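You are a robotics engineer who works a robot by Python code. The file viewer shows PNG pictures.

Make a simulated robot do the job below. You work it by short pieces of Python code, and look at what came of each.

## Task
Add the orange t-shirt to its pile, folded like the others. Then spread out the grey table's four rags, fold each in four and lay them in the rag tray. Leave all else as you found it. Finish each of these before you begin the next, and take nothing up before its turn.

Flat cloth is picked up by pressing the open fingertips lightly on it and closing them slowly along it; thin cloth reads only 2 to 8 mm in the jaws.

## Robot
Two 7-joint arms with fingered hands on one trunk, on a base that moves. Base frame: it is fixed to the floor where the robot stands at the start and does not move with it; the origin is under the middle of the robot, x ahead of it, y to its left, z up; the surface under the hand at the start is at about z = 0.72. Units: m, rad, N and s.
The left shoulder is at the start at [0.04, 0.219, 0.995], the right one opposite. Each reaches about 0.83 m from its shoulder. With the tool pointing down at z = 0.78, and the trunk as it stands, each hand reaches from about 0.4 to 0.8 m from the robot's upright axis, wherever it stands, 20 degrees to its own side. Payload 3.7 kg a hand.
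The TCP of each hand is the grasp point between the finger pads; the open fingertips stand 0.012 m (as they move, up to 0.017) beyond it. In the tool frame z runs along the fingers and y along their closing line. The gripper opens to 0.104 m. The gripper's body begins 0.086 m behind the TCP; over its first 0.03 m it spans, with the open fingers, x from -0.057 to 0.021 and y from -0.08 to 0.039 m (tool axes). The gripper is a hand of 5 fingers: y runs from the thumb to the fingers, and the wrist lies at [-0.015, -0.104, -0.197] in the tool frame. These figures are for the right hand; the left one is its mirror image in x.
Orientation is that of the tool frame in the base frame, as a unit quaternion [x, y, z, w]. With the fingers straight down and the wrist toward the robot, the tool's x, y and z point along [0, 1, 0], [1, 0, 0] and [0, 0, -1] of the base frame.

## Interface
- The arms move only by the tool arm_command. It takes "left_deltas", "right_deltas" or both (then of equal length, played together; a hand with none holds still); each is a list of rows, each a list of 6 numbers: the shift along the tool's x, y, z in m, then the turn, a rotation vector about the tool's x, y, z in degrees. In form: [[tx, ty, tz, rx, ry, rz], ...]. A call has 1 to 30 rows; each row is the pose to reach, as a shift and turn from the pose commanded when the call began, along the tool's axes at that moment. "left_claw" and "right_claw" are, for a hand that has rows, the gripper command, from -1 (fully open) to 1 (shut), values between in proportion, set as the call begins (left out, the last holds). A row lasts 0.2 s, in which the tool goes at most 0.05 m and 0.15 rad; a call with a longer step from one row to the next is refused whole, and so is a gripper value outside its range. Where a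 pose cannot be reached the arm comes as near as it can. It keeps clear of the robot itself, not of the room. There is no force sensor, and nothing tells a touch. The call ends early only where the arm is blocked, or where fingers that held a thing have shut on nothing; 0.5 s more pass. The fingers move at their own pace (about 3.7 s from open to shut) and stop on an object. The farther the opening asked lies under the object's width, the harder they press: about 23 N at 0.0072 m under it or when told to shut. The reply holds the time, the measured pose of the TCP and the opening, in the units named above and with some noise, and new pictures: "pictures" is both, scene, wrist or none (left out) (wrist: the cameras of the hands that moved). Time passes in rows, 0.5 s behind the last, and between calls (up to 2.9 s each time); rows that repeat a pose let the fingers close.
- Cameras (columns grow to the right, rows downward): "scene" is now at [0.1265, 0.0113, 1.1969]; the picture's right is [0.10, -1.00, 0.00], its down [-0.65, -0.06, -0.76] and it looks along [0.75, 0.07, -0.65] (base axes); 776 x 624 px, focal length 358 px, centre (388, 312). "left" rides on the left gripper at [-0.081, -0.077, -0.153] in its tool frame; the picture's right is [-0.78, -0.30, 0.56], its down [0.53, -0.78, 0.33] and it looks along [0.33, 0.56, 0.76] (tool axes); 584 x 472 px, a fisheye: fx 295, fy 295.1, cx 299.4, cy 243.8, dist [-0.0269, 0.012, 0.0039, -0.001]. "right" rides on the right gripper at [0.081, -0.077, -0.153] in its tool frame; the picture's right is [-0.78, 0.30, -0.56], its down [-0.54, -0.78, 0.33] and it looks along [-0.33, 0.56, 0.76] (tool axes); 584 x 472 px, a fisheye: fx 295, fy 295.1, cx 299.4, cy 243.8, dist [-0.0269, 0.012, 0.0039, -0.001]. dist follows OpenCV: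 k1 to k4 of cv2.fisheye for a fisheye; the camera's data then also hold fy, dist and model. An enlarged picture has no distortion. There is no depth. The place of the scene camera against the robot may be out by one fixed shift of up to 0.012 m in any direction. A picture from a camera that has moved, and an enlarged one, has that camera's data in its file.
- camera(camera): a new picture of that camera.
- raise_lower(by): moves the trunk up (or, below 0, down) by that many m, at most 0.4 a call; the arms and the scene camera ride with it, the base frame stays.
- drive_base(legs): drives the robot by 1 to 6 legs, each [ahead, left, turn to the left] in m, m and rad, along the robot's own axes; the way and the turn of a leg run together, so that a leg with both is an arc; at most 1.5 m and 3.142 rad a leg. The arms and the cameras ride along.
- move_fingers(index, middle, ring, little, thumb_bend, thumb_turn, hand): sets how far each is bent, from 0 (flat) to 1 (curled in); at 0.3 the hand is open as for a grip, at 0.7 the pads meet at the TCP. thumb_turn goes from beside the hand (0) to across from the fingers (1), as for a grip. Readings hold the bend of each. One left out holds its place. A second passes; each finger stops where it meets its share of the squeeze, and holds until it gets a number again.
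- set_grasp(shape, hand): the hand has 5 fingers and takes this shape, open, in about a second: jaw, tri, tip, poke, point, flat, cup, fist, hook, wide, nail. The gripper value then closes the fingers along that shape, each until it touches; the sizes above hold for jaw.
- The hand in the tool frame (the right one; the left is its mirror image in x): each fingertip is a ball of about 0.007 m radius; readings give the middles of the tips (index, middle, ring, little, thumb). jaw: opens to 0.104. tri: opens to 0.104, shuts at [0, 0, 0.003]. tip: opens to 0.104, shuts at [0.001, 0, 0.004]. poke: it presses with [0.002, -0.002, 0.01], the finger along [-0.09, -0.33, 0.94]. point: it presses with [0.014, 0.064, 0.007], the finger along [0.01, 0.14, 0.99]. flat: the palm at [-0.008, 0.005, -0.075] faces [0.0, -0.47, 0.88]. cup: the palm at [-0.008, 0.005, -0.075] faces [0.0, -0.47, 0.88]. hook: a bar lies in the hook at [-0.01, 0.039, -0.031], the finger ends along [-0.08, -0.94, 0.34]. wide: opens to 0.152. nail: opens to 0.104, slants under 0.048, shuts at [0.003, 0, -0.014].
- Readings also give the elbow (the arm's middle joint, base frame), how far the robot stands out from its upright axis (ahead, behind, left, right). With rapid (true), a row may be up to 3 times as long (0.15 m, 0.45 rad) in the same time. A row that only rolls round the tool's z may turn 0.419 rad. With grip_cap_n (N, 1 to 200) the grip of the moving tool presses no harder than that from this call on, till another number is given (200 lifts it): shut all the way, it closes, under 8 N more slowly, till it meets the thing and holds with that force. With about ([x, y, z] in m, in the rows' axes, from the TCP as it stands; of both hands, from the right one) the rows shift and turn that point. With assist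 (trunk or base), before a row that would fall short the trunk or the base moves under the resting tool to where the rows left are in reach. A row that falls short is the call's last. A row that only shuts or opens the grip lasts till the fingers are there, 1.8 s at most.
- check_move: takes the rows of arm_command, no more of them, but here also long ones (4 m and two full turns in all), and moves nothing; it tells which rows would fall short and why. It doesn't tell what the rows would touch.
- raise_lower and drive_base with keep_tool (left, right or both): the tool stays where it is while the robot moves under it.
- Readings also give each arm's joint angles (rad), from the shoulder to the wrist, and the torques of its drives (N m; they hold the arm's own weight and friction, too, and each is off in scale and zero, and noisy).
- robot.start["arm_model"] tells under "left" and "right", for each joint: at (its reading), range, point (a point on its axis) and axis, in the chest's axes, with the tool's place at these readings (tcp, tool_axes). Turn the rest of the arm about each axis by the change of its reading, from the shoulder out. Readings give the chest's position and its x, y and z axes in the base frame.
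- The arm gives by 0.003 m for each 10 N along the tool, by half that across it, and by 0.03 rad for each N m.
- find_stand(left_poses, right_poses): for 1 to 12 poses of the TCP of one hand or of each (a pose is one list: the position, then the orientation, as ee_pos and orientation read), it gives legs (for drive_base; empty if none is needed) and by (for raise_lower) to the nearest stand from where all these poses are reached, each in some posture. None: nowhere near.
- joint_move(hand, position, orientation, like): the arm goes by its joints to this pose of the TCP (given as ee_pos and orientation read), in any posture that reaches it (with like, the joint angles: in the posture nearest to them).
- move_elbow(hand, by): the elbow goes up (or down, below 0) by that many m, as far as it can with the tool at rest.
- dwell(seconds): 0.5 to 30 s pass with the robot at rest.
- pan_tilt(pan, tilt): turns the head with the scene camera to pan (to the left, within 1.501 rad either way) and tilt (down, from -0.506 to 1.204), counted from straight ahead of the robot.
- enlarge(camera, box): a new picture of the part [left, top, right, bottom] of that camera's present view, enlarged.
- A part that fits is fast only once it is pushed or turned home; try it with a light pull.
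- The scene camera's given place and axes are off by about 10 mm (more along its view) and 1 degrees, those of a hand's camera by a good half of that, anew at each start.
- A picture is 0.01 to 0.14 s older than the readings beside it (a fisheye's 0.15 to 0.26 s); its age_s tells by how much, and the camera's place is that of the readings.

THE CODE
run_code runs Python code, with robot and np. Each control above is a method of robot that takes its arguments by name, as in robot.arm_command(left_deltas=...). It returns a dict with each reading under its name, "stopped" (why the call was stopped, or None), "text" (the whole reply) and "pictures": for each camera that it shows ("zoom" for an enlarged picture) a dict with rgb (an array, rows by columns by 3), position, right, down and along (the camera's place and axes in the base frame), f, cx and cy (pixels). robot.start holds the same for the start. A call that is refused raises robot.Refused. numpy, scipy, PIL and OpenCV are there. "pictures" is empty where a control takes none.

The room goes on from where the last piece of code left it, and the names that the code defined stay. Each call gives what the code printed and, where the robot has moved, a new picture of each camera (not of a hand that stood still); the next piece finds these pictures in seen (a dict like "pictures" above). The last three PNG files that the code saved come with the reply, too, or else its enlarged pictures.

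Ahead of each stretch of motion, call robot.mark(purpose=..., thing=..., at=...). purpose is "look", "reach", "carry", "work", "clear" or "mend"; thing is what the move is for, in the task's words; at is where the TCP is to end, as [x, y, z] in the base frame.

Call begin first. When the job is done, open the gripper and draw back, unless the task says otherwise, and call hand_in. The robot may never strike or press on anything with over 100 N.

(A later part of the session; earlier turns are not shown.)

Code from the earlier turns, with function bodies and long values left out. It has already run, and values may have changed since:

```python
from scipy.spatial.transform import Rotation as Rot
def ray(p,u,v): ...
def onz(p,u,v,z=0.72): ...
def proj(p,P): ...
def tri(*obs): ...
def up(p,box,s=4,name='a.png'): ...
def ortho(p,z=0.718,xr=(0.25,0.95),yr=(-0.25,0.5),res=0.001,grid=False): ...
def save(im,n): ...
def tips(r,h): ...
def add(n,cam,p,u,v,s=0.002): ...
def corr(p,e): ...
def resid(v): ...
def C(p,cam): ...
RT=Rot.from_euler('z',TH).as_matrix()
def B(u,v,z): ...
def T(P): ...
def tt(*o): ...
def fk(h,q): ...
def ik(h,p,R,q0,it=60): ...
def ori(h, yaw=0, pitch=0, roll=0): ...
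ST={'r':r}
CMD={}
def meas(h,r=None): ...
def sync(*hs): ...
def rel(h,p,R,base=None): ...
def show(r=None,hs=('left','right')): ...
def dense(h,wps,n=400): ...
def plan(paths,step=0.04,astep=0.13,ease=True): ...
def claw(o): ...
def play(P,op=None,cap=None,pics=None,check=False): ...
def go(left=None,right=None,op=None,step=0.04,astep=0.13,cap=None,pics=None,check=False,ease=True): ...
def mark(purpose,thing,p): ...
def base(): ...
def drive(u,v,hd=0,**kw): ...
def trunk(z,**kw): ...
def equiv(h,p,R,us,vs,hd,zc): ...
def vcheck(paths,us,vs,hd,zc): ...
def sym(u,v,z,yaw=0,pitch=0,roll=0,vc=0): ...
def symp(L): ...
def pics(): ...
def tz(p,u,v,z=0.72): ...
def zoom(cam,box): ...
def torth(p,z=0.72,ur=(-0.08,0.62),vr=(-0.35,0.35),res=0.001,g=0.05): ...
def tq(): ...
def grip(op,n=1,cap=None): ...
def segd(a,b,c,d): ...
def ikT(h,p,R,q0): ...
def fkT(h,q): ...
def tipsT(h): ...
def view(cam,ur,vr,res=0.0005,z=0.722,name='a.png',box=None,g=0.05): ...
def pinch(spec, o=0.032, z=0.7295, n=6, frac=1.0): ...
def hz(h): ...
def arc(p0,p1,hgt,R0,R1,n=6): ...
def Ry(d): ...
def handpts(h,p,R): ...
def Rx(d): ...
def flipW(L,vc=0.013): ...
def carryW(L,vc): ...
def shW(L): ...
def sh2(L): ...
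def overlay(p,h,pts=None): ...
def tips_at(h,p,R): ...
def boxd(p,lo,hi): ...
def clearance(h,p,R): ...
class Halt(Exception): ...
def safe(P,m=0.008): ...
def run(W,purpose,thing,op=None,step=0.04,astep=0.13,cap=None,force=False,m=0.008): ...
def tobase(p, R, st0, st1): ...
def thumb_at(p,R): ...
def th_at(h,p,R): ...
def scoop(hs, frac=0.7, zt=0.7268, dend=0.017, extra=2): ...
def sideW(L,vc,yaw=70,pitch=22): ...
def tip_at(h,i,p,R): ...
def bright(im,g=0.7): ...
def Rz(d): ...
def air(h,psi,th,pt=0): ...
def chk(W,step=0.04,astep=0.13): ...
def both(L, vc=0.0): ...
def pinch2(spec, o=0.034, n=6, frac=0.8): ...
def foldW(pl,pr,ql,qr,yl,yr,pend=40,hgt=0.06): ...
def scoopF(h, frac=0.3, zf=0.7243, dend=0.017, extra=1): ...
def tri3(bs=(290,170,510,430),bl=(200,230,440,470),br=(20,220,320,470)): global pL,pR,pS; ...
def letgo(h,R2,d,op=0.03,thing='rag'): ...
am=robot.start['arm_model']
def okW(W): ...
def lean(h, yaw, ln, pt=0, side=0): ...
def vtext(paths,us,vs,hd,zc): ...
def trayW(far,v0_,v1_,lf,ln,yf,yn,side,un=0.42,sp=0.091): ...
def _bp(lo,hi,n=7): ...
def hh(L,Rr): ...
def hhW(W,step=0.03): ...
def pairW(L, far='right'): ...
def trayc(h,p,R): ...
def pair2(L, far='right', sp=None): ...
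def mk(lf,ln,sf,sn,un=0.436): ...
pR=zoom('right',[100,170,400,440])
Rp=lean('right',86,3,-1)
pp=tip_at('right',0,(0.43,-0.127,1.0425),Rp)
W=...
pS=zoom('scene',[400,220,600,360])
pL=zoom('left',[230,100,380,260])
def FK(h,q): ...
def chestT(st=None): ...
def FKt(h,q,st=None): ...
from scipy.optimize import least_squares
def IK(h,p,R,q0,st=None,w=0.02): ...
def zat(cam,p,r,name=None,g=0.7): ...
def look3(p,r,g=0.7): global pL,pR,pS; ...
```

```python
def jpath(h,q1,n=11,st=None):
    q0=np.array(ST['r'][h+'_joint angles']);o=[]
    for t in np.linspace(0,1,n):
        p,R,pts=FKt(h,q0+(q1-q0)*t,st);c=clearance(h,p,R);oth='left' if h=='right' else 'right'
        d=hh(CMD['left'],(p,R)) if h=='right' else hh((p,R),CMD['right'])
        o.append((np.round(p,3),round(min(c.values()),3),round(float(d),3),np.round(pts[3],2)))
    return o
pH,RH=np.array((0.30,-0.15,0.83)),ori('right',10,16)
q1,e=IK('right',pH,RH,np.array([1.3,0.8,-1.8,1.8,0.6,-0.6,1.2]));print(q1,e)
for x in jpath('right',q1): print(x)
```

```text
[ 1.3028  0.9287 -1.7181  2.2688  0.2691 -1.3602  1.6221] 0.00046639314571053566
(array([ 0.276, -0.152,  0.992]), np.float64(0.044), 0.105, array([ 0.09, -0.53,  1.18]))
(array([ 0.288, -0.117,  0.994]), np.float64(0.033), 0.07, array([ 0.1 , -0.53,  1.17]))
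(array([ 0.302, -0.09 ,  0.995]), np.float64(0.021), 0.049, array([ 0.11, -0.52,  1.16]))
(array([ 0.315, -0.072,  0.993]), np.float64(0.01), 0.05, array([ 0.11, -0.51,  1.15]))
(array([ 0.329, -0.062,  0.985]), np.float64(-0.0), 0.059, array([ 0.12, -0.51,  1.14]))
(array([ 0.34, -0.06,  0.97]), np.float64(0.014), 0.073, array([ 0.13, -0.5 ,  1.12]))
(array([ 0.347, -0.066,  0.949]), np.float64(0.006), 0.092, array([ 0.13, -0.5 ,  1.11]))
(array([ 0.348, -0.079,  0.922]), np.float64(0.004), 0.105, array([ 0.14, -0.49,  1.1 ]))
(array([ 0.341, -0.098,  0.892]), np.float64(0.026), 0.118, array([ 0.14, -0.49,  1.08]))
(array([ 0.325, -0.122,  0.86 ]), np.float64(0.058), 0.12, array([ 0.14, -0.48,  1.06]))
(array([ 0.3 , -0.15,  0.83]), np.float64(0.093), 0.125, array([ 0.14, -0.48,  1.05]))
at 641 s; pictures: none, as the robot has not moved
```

```python
for pH,RH in (((0.25,-0.18,0.83),ori('right',25,14)),((0.26,-0.2,0.82),ori('right',30,14)),((0.28,-0.18,0.80),ori('right',35,14)),((0.24,-0.16,0.80),ori('right',30,8))):
  for g in (np.array([1.3,0.8,-1.8,1.8,0.6,-0.6,1.2]),np.array([1.5,1.0,-2.1,1.9,0.2,-0.6,1.5])):
    q1,e=IK('right',np.array(pH),RH,g);o=jpath('right',q1,21)
    print(pH,np.round(q1,2),round(e,4),'clear',min(x[1] for x in o),'hh',min(x[2] for x in o),'umax',max(x[0][0] for x in o),'elb',o[-1][3])
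```

```text
(0.25, -0.18, 0.83) [ 1.29  1.2  -1.76  2.43  0.26 -1.05  1.41] 0.0004 clear 0.031 hh 0.046 umax 0.304 elb [ 0.08 -0.54  1.06]
(0.25, -0.18, 0.83) [ 1.58  1.16 -2.08  2.43  0.23 -1.02  1.55] 0.0003 clear 0.034 hh 0.049 umax 0.299 elb [ 0.1  -0.53  1.1 ]
(0.26, -0.2, 0.82) [ 1.29  1.29 -1.77  2.36  0.29 -0.83  1.29] 0.0004 clear 0.031 hh 0.058 umax 0.307 elb [ 0.06 -0.56  1.07]
(0.26, -0.2, 0.82) [ 1.6   1.26 -2.11  2.36  0.23 -0.81  1.42] 0.0001 clear 0.032 hh 0.064 umax 0.303 elb [ 0.07 -0.55  1.1 ]
(0.28, -0.18, 0.8) [ 1.27  1.21 -1.78  2.23  0.3  -0.72  1.23] 0.0004 clear 0.019 hh 0.057 umax 0.318 elb [ 0.08 -0.54  1.06]
(0.28, -0.18, 0.8) [ 1.57  1.16 -2.13  2.23  0.2  -0.69  1.43] 0.0001 clear 0.021 hh 0.065 umax 0.312 elb [ 0.1  -0.53  1.09]
(0.24, -0.16, 0.8) [ 1.3   1.1  -1.8   2.35  0.36 -1.01  1.33] 0.0003 clear 0.029 hh 0.04 umax 0.305 elb [ 0.11 -0.52  1.06]
(0.24, -0.16, 0.8) [ 1.58  1.05 -2.12  2.35  0.32 -0.96  1.51] 0.0002 clear 0.031 hh 0.043 umax 0.298 elb [ 0.12 -0.51  1.1 ]
at 641 s; pictures: none, as the robot has not moved
```

```python
def jmove(h,p,R,q):
    rr=robot.joint_move(hand=h,position=[float(x) for x in B(*p)],orientation=[float(x) for x in Rot.from_matrix(RT@R).as_quat()],like=[float(x) for x in q]);ST['r']=rr;CMD[h]=(np.array(p,float),R)
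    if rr['stopped']: sync(h);print(rr['text']);raise Halt('stopped')
    return rr
mark('reach','pink rag',(0.47,-0.119,0.732))
jmove('right',(0.26,-0.2,0.82),ori('right',30,14),[1.29,1.29,-1.77,2.36,0.29,-0.83,1.29]);show(hs=('right',))
W={'right':[((0.37,-0.15,0.79),ori('right',5,16)),((0.445,-0.125,0.772),ori('right',-15,14))]}
run(W,'reach','pink rag',op={'right':0.036},step=0.035);show(hs=('right',))
look3((0.475,-0.11,0.735),0.06,0.8)
```

```text
right p [ 0.2596 -0.2004  0.8195] err [-0.4 -0.4 -0.5] ang 0.2 open 0.0262 q [1.218, 1.304, -1.695, 2.363, 0.291, -0.833, 1.267] elb [ 0.055  -0.5582  1.0669]
t 643.5 stopped None chest [-0.1914 -0.0818  1.1043]
right p [ 0.4446 -0.1239  0.7718] err [-0.4  1.1 -0.2] ang 0.2 open 0.033 q [1.183, 0.527, -1.539, 1.517, 0.337, -1.401, 1.669] elb [ 0.183  -0.3661  0.9981]
t 645.3 stopped None chest [-0.1903 -0.0804  1.1043]
at 645 s; pictures: scene, right, a.png, b.png, c.png
```

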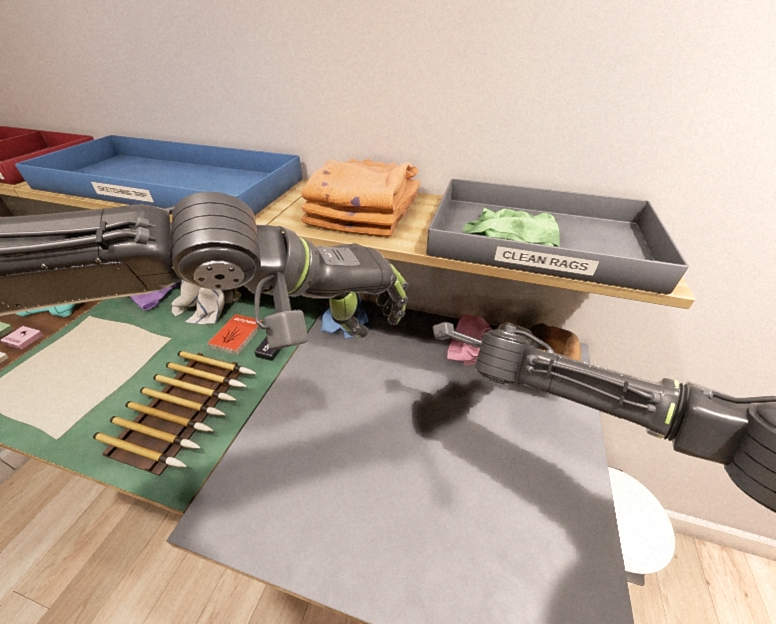

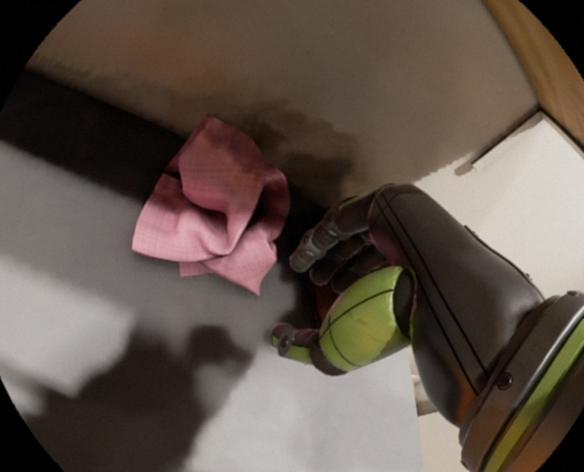

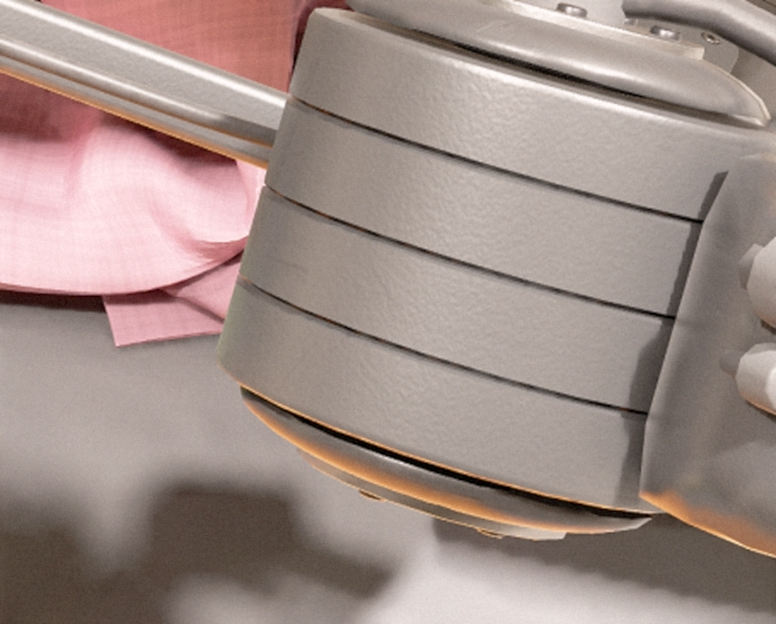

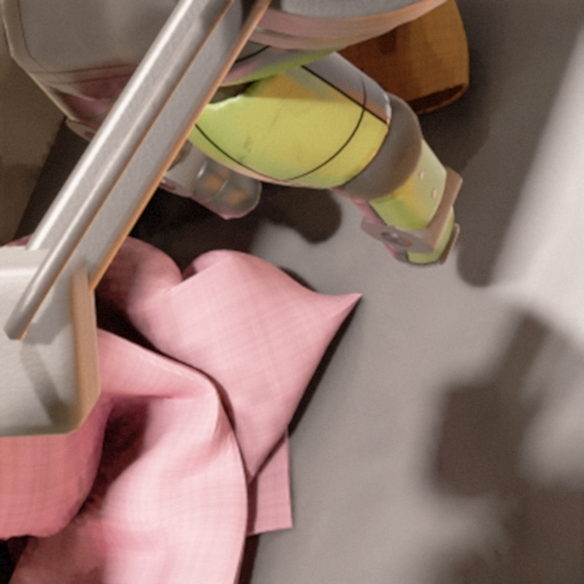

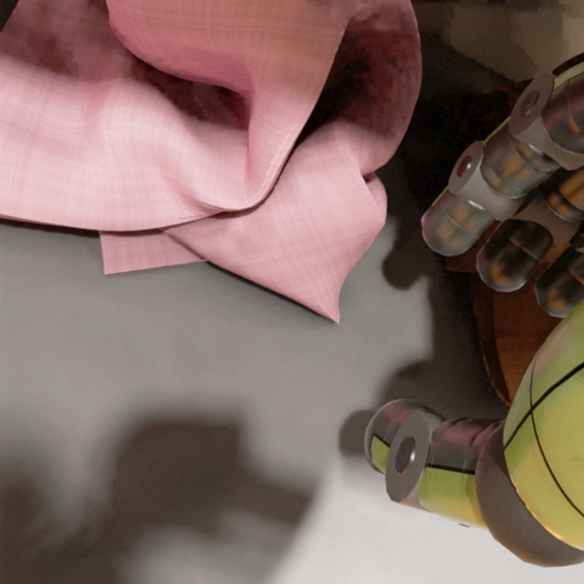

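```python
print('P1',tt((pR,339,323),(pL,361,294)),tz(pR,339,323,0.722))
print('P2',tt((pR,104,275),(pL,292,527)),tz(pR,104,275,0.721))
print('notch',tt((pR,366,180),(pL,183,275)))
print('bulge',tt((pR,386,205),(pL,228,250)))
print('edge mid',tt((pR,207,262),(pL,288,430)))
```

```text
P1 (array([ 0.4757, -0.1282,  0.71  ]), array([0.0026, 0.0026])) [ 0.4698 -0.1241  0.722 ]
P2 (array([ 0.4789, -0.0641,  0.697 ]), array([0.0009, 0.0009])) [ 0.4648 -0.0597  0.721 ]
notch (array([ 0.4863, -0.105 ,  0.7612]), array([0.0022, 0.0022]))
bulge (array([ 0.4996, -0.1253,  0.7388]), array([0.0031, 0.0031]))
edge mid (array([ 0.4907, -0.0906,  0.6993]), array([0.0011, 0.0011]))
at 645 s; pictures: none, as the robot has not moved
```

```python
Rg=ori('right',-15,2)
run({'right':[((0.476,-0.122,0.757),ori('right',-15,8)),((0.478,-0.119,0.742),Rg)]},'reach','pink rag',step=0.02)
pinch2({'right':(0.478,-0.119,0.7325,Rg,0)},o=0.033,n=5)
f=np.array(ST['r']['right_fingertips'])
if f[4,1]<-0.004:
    run({'right':[((0.44,-0.115,0.76),ori('right',-12,10)),((0.37,-0.10,0.80),ori('right',-5,12))]},'carry','pink rag',step=0.03);show(hs=('right',))
look3((0.43,-0.09,0.76),0.13,0.8)
```

```text
{'right': array([ 0.3, -0.1,  0.6])}
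right [ 0.478  -0.119   0.7325] y idx/mid/thumb [ 0.0036  0.0032 -0.0088]
right p [ 0.3701 -0.1002  0.7995] err [ 0.1 -0.2 -0.5] ang 0.2 open 0.0 q [1.19, 0.609, -1.536, 1.848, 0.36, -1.506, 1.637] elb [ 0.1777 -0.3908  1.0051]
t 651.9 stopped None chest [-0.1908 -0.0804  1.1049]
at 652 s; pictures: scene, right, a.png, b.png, c.png
```

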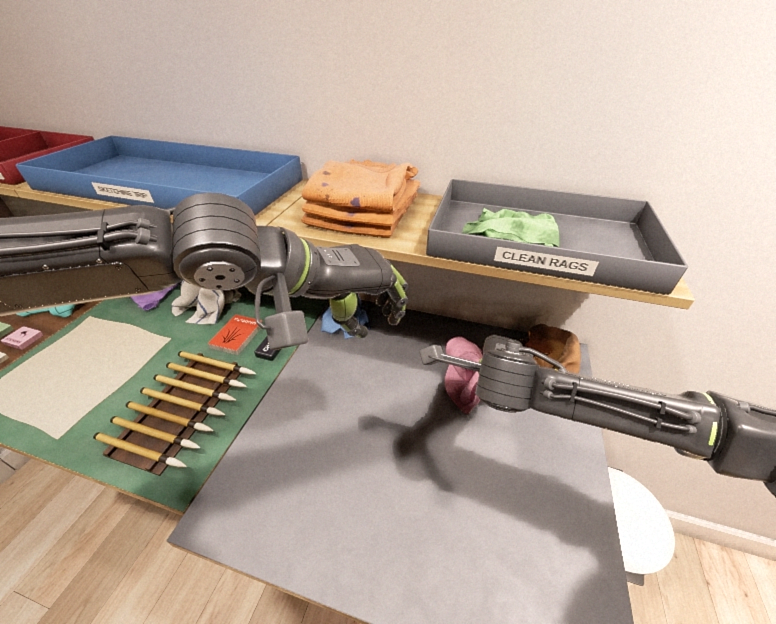

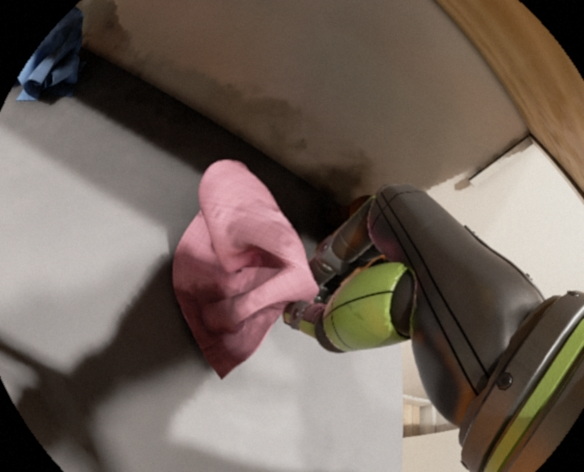

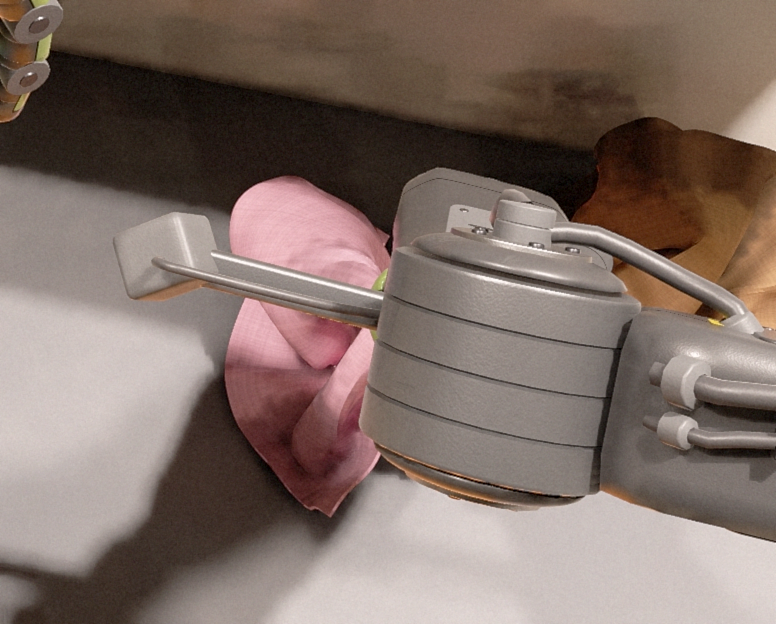

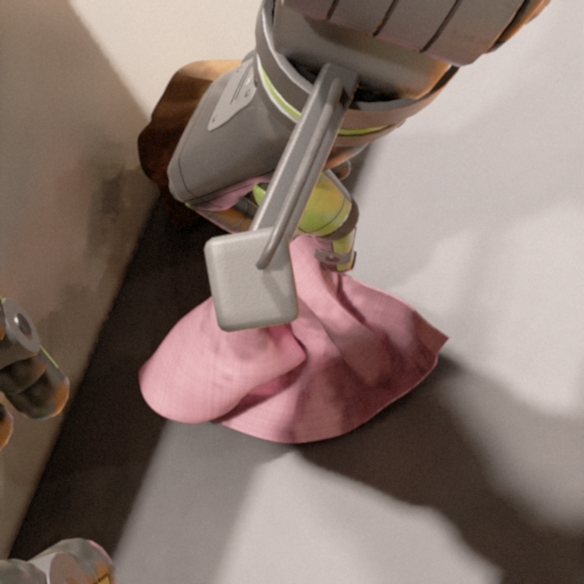

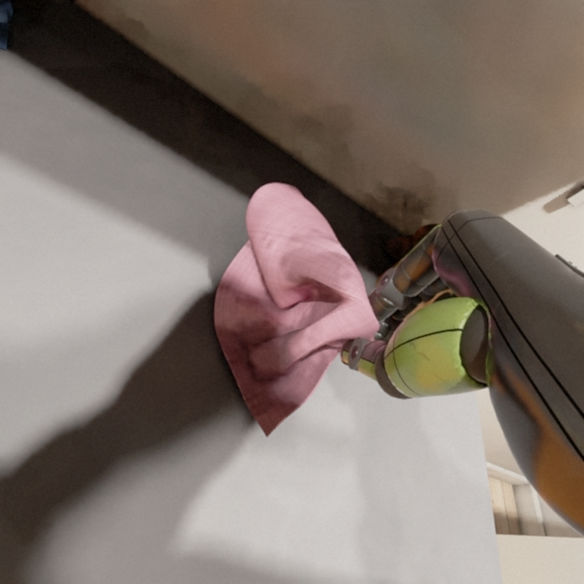

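```python
W={'right':[((0.305,-0.07,0.89),air('right',-8,5,12)),((0.275,-0.04,1.0),air('right',-15,12,12)),((0.285,-0.02,1.08),air('right',-18,18,12))],
   'left':[((0.235,0.125,0.98),air('left',-10,35,8)),((0.225,0.165,0.945),air('left',20,60,3)),((0.215,0.18,0.92),air('left',40,78,0))]}
print(hhW(W))
run(W,'work','pink rag',op={'left':0.03},step=0.035,astep=0.12)
drive(-0.289,0.018,0);show()
look3((0.19,-0.04,0.94),0.17,0.85)
```

```text
[0.027 0.032 0.04  0.049 0.059 0.072 0.086 0.1   0.117 0.137 0.151 0.159
 0.157 0.161 0.17  0.184 0.191]
base [-0.292  0.02   0.17 ] None
left p [0.1643 0.1865 0.919 ] err [0. 0. 0.] ang 0.0 open 0.0278 q [0.298, 1.237, -0.813, 2.281, -0.483, -0.487, 3.005] elb [-0.2036  0.534   0.9982]
right p [ 0.1888 -0.0245  1.0803] err [0. 0. 0.] ang 0.0 open 0.0 q [1.6, 0.637, -1.121, 2.086, 1.04, -1.517, 1.414] elb [ 0.0158 -0.3734  1.1231]
t 658.1 stopped None chest [-0.2894  0.0216  1.1057]
at 659 s; pictures: scene, right, left, a.png, b.png, c.png
```

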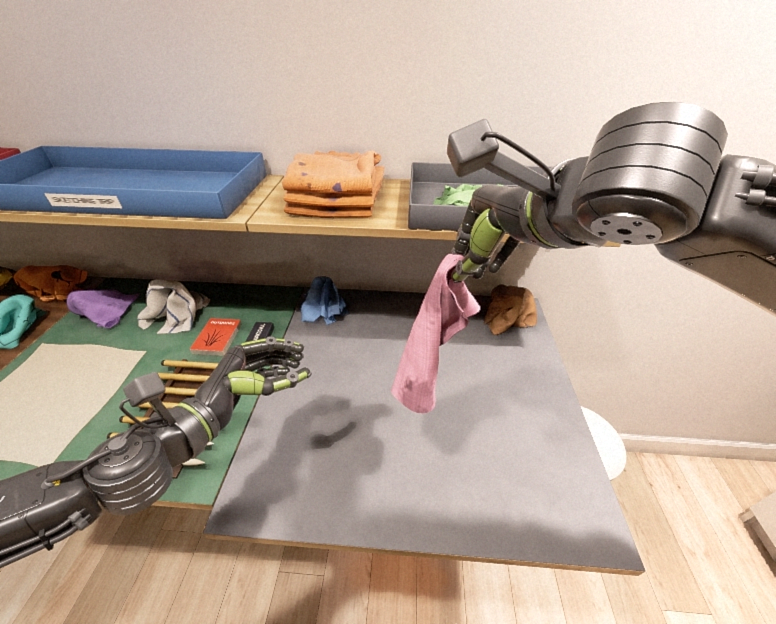

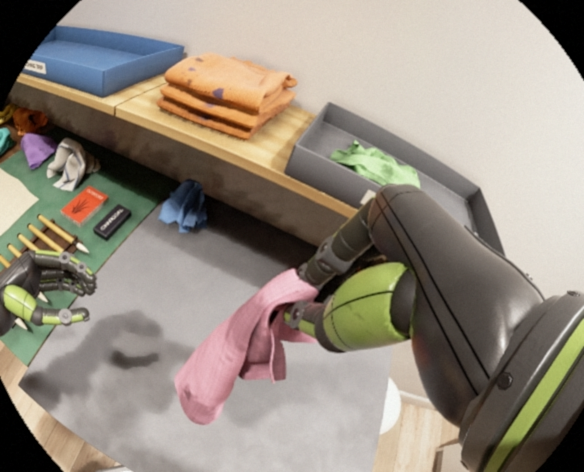

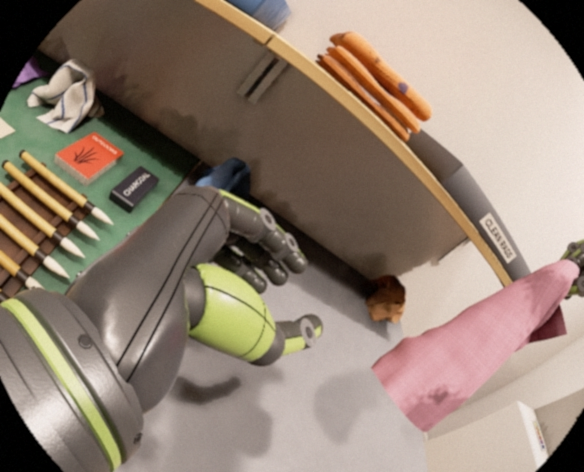

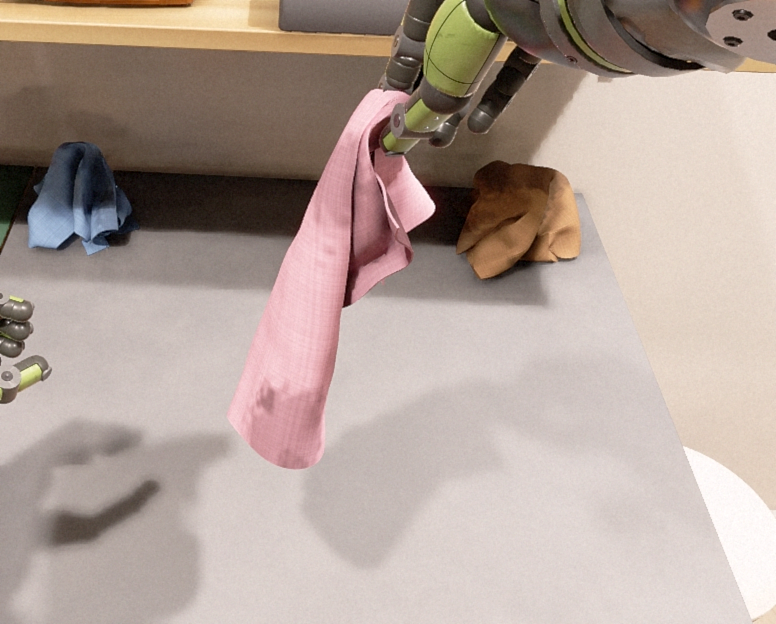

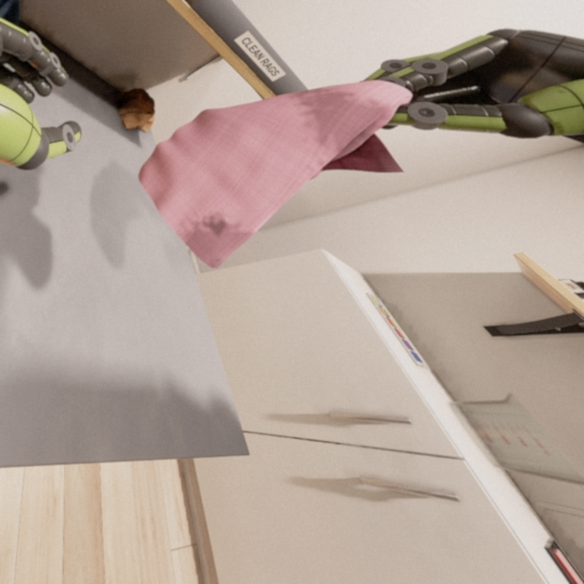

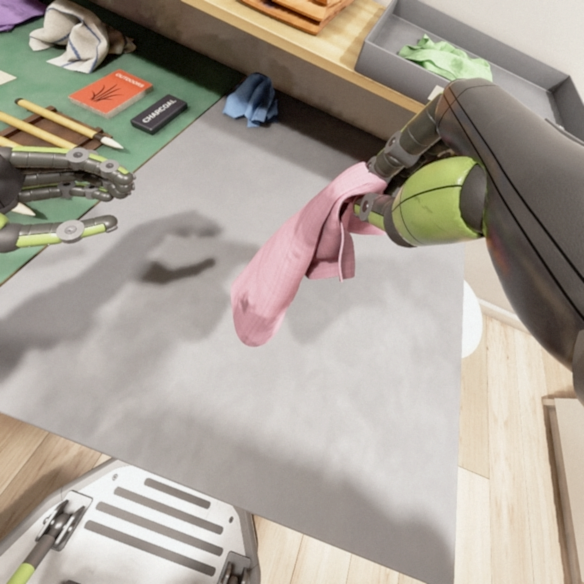

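```python
look3((0.19,-0.03,0.98),0.115,0.85)
```

```text
at 662 s; pictures: a.png, b.png, c.png
```

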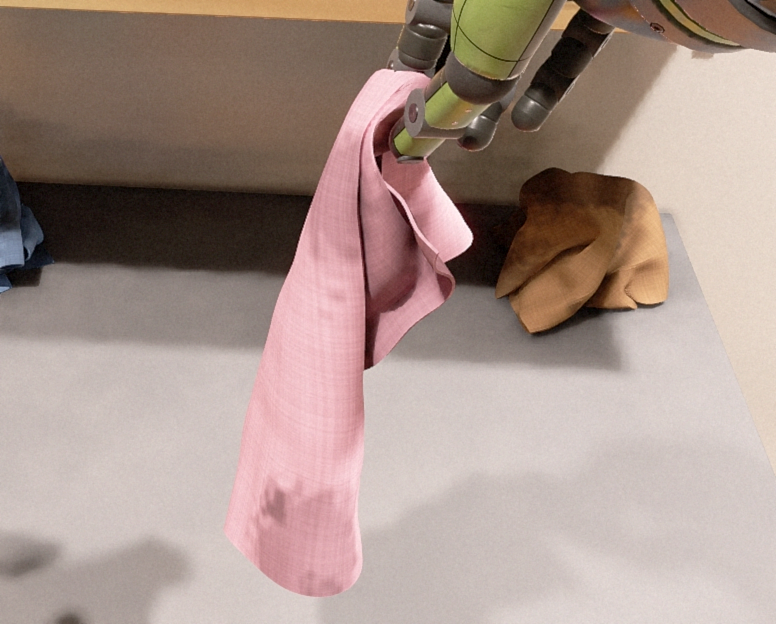

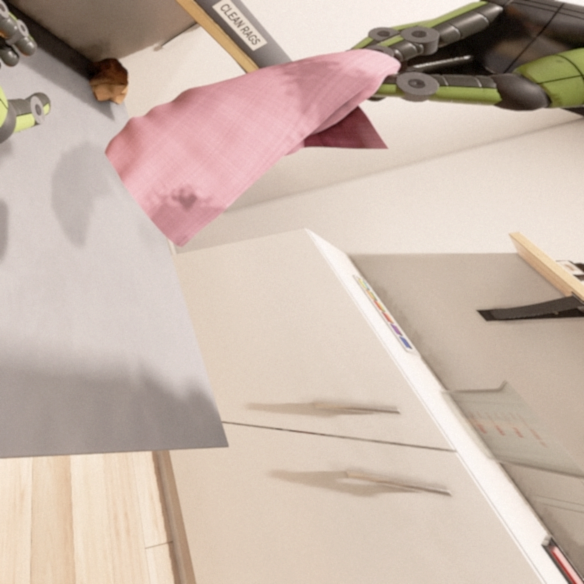

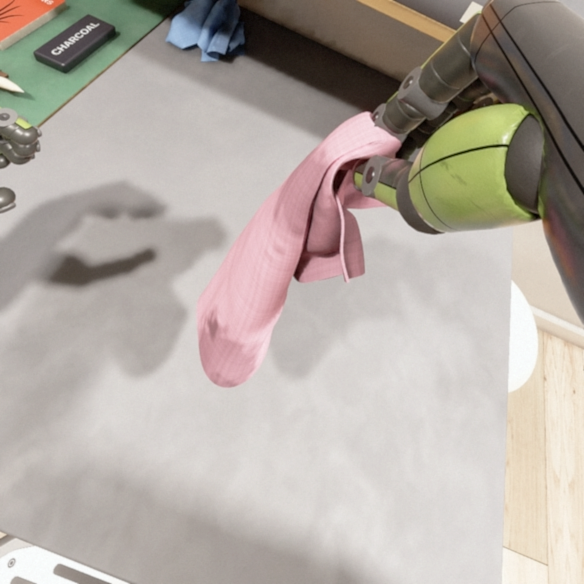

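```python
print('top corner SL',tt((pS,436,256),(pL,387,148)),tt((pS,447,290),(pL,387,148)),'LR',tt((pL,387,148),(pR,347,281)))
print('other',tt((pS,472,240),(pR,385,205)))
print('low of flap',tt((pS,368,368),(pR,298,281)),tt((pS,368,368),(pL,300,148)))
print('bump',tt((pS,455,282),(pR,365,272)))
print('bottom near',tt((pS,325,596),(pL,178,247)),tt((pS,325,596),(pR,228,387)))
print('bottom far',tt((pS,225,533),(pL,105,155)))
pS=zat('scene',(0.18,-0.03,1.04),0.055,'a.png',0.8);pL=zat('left',(0.18,-0.03,1.04),0.06,'b.png',0.8);pR=zat('right',(0.18,-0.03,1.03),0.05,'c.png',0.8)
```

```text
top corner SL (array([ 0.1457, -0.0339,  1.0521]), array([0.0021, 0.0021])) (array([ 0.1417, -0.0363,  1.048 ]), array([0.0083, 0.0083])) LR (array([ 0.1464, -0.0348,  1.0534]), array([0.0013, 0.0013]))
other (array([ 0.212 , -0.0581,  1.0037]), array([0.0043, 0.0043]))
low of flap (array([ 0.16  , -0.0212,  0.9775]), array([0.0016, 0.0016])) (array([ 0.1463, -0.0137,  1.0058]), array([0.0104, 0.0104]))
bump (array([ 0.1625, -0.0479,  1.0234]), array([0.0006, 0.0006]))
bottom near (array([ 0.1095, -0.0087,  0.8933]), array([0.0001, 0.0001])) (array([ 0.1119, -0.0115,  0.8896]), array([0.0024, 0.0024]))
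bottom far (array([0.1741, 0.0349, 0.8609]), array([0.0098, 0.0098]))
at 662 s; pictures: a.png, b.png, c.png
```

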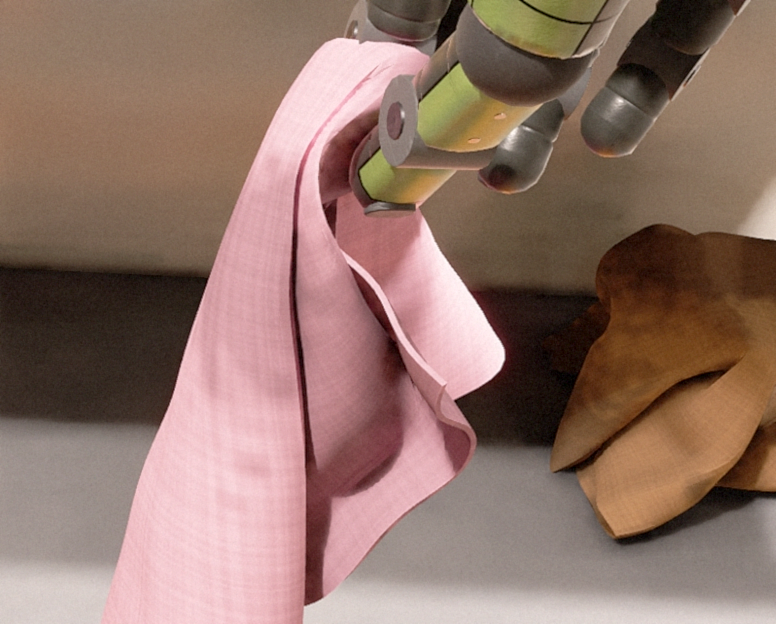

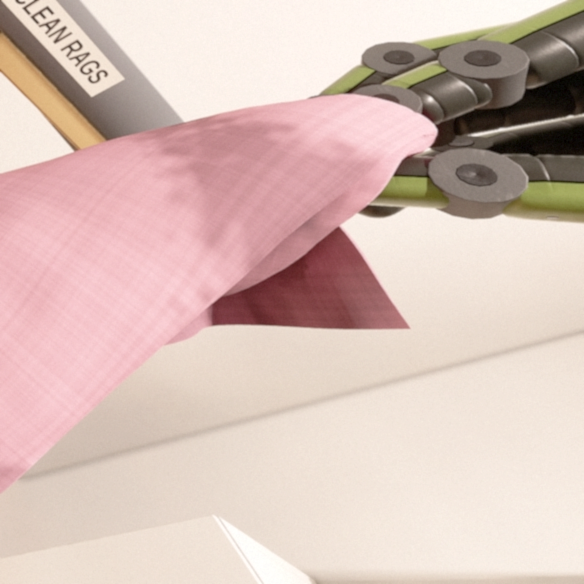

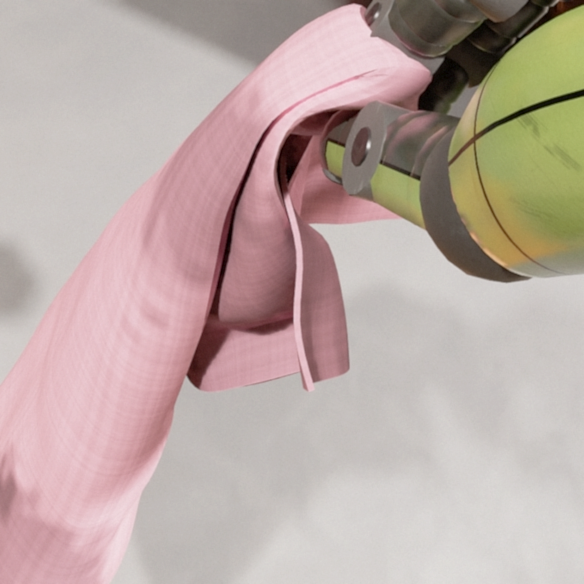

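```python
print(CMD['right'][0],np.degrees(np.arctan2(CMD['right'][1][1,1],CMD['right'][1][0,1])))
for pr,thr in ((4,18),(0,25),(12,18)):
  for thl in (78,88,98):
    Rr=air('right',35,thr,pr);Rl=air('left',50,thl,0)
    W={'right':[((0.25,0.0,1.0),Rr)],'left':[((0.17,0.08,0.96),Rl),((0.223,0.009,0.965),Rl)]}
    W['right']*=2
    print(pr,thr,thl,round(float(hh(W['left'][-1],W['right'][-1])),3),okW(W))
```

```text
[ 0.1888 -0.0245  1.0803] 1.5978309906196495
4 18 78 -0.008 True
4 18 88 -0.004 True
4 18 98 -0.003 True
0 25 78 -0.006 True
0 25 88 -0.003 True
0 25 98 -0.001 True
12 18 78 -0.015 True
12 18 88 -0.01 True
12 18 98 -0.005 True
at 662 s; pictures: scene
```

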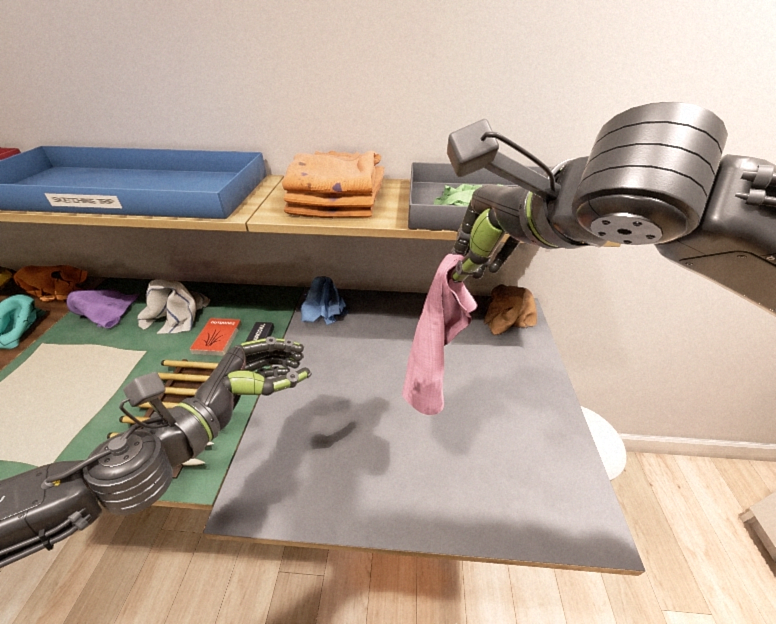

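```python
Rr=air('right',-5,18,10)
W={'right':[((0.23,-0.11,1.0),Rr),((0.255,-0.155,0.925),Rr),((0.255,-0.09,0.885),Rr),((0.255,-0.01,0.835),air('right',-10,18,8)),((0.255,0.065,0.775),air('right',-15,18,6))],
   'left':[((0.17,0.195,0.915),air('left',20,62,2)),((0.175,0.205,0.905),air('left',8,45,4)),((0.18,0.215,0.89),air('left',-5,30,6)),((0.185,0.225,0.87),air('left',-18,17,7)),((0.19,0.235,0.85),air('left',-30,8,8))]}
print(hhW(W))
run(W,'work','pink rag',step=0.035,astep=0.12);show()
look3((0.23,-0.02,0.74),0.16,0.85)
```

```text
[0.198 0.211 0.226 0.242 0.26  0.284 0.305 0.3   0.271 0.234 0.209 0.187
 0.165 0.149 0.136 0.126 0.117]
left p [0.1918 0.2311 0.8496] err [ 1.8 -3.9 -0.4] ang 0.2 open 0.0278 q [1.232, 1.182, -1.426, 1.986, 1.222, -0.686, 0.422] elb [-0.1193  0.5256  1.0632]
right p [0.2551 0.0641 0.7747] err [ 0.1 -0.9 -0.3] ang 0.3 open 0.0 q [1.045, 0.377, -1.365, 1.569, 0.574, -0.911, 1.19] elb [ 0.0143 -0.2971  0.958 ]
t 666.6 stopped None chest [-0.288   0.0208  1.1054]
at 667 s; pictures: scene, right, left, a.png, b.png, c.png
```

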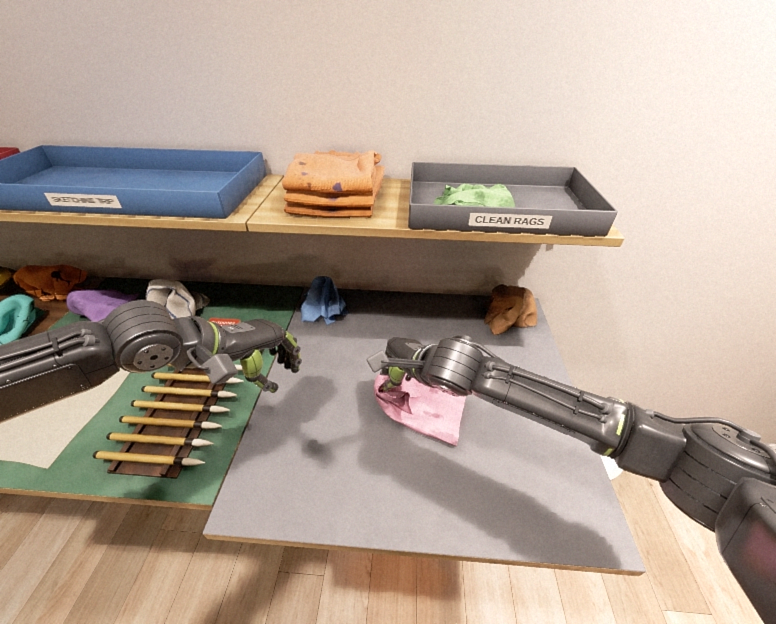

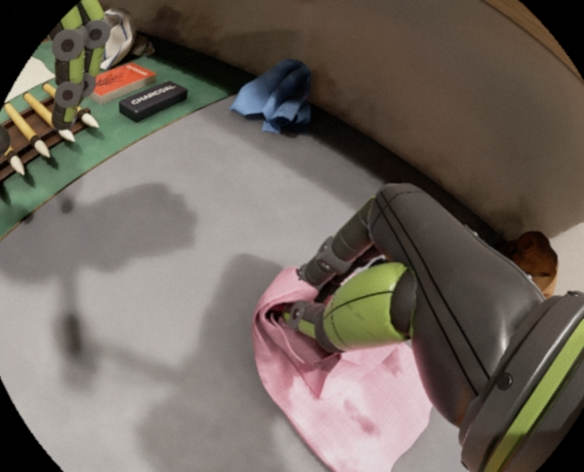

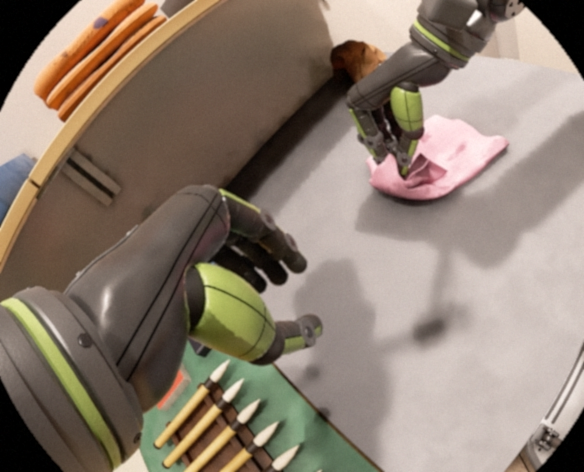

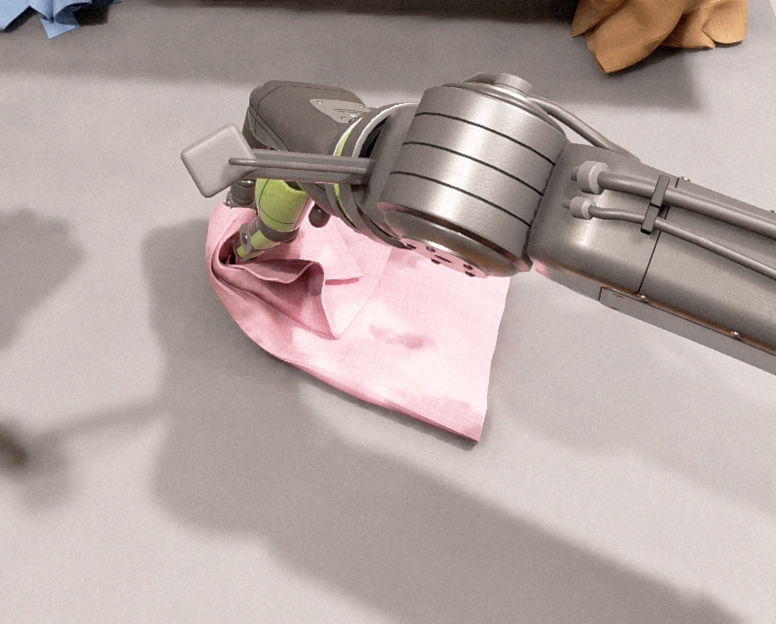

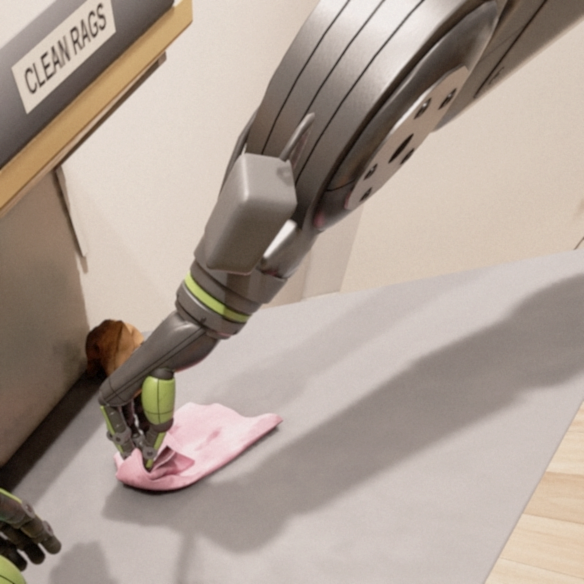

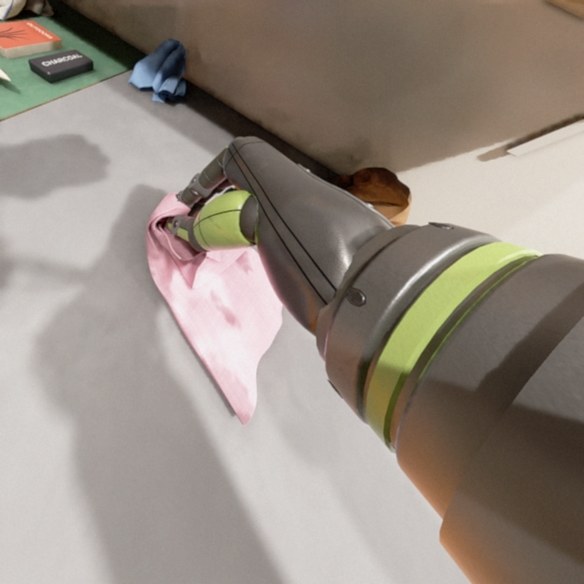

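```python
letgo('right',air('right',-15,12,5),(0.0,-0.012,0.04),0.034,'pink rag')
run({'right':[((0.225,-0.04,0.85),air('right',-20,10,6)),((0.19,-0.15,0.84),air('right',-25,6,8))]},'reach','pink rag',step=0.04);show()
view('scene',(0.12,0.40),(-0.16,0.16),res=0.0004,name='a.png')
pS=zat('scene',(0.25,0.0,0.73),0.11,'b.png',1.1)
pL=zat('left',(0.25,0.0,0.73),0.11,'c.png',1.1)
```

```text
left p [0.1919 0.2307 0.8499] err [ 1.9 -4.3 -0.1] ang 0.2 open 0.0278 q [1.232, 1.18, -1.426, 1.983, 1.225, -0.686, 0.419] elb [-0.1191  0.5243  1.0621]
right p [ 0.1905 -0.1518  0.8391] err [ 0.5 -1.8 -0.9] ang 0.3 open 0.0346 q [1.138, 1.077, -1.358, 2.065, 0.892, -0.819, 0.756] elb [-0.0958 -0.4694  1.0391]
t 670.9 stopped None chest [-0.2888  0.0195  1.1053]
at 671 s; pictures: scene, right, a.png, b.png, c.png
```

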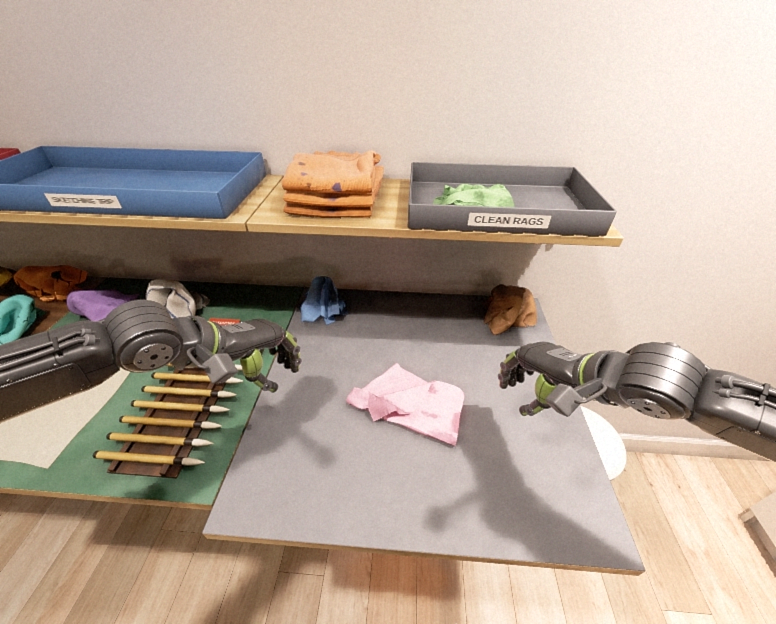

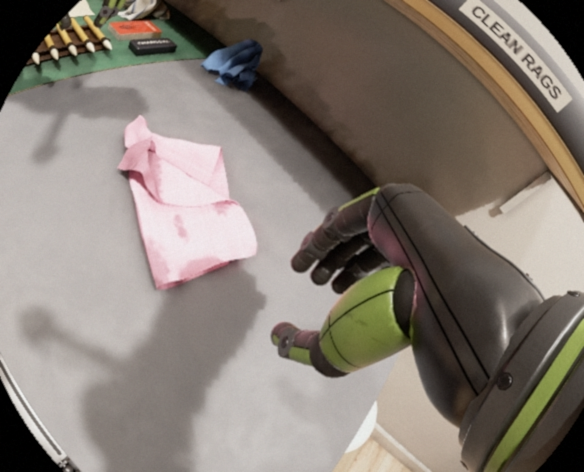

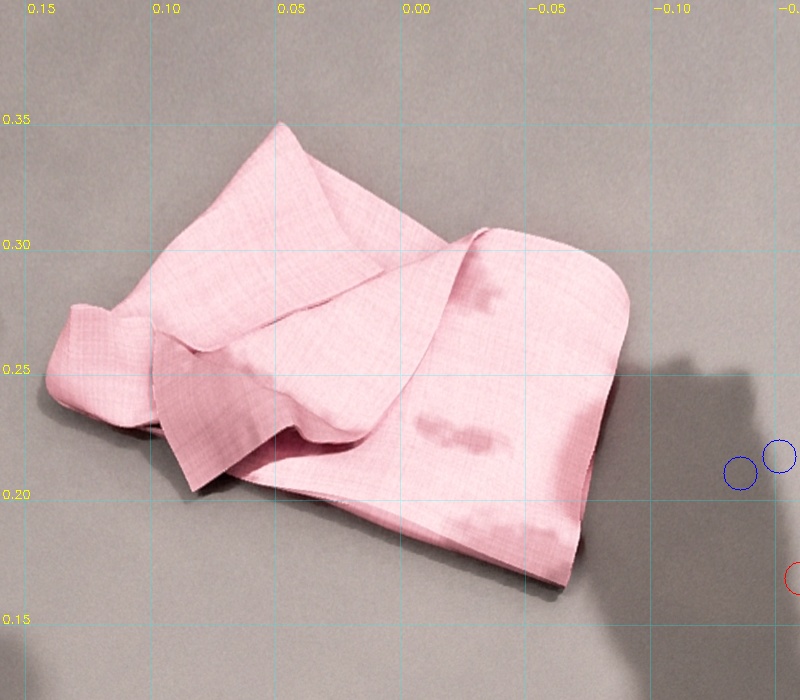

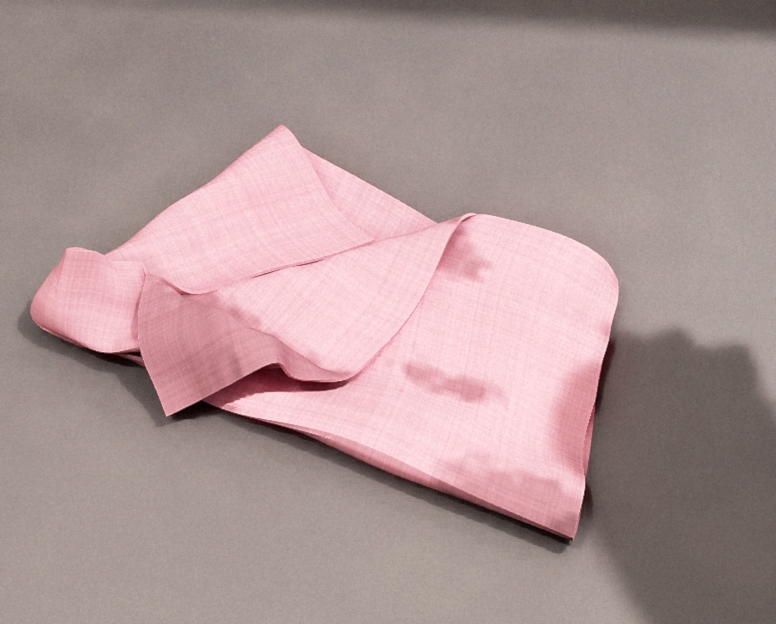

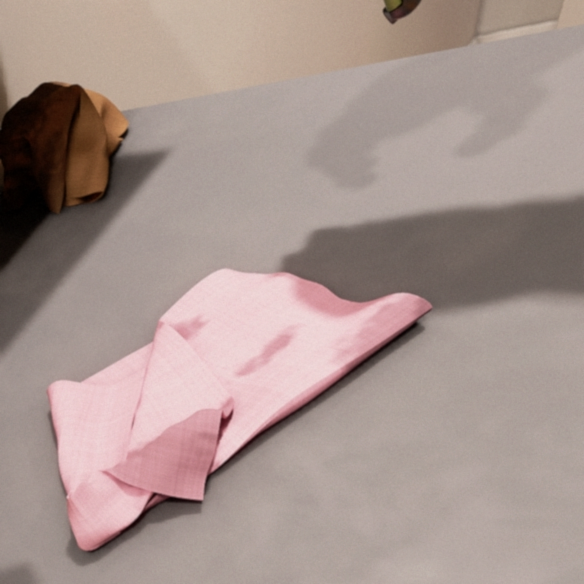

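```python
pS=zat('scene',(0.25,-0.07,0.73),0.065,'a.png',1.2);pR=zat('right',(0.24,-0.07,0.73),0.07,'c.png',1.2)
pL=zat('left',(0.23,0.07,0.73),0.05,'b.png',1.1)
```

```text
at 671 s; pictures: a.png, c.png, b.png
```

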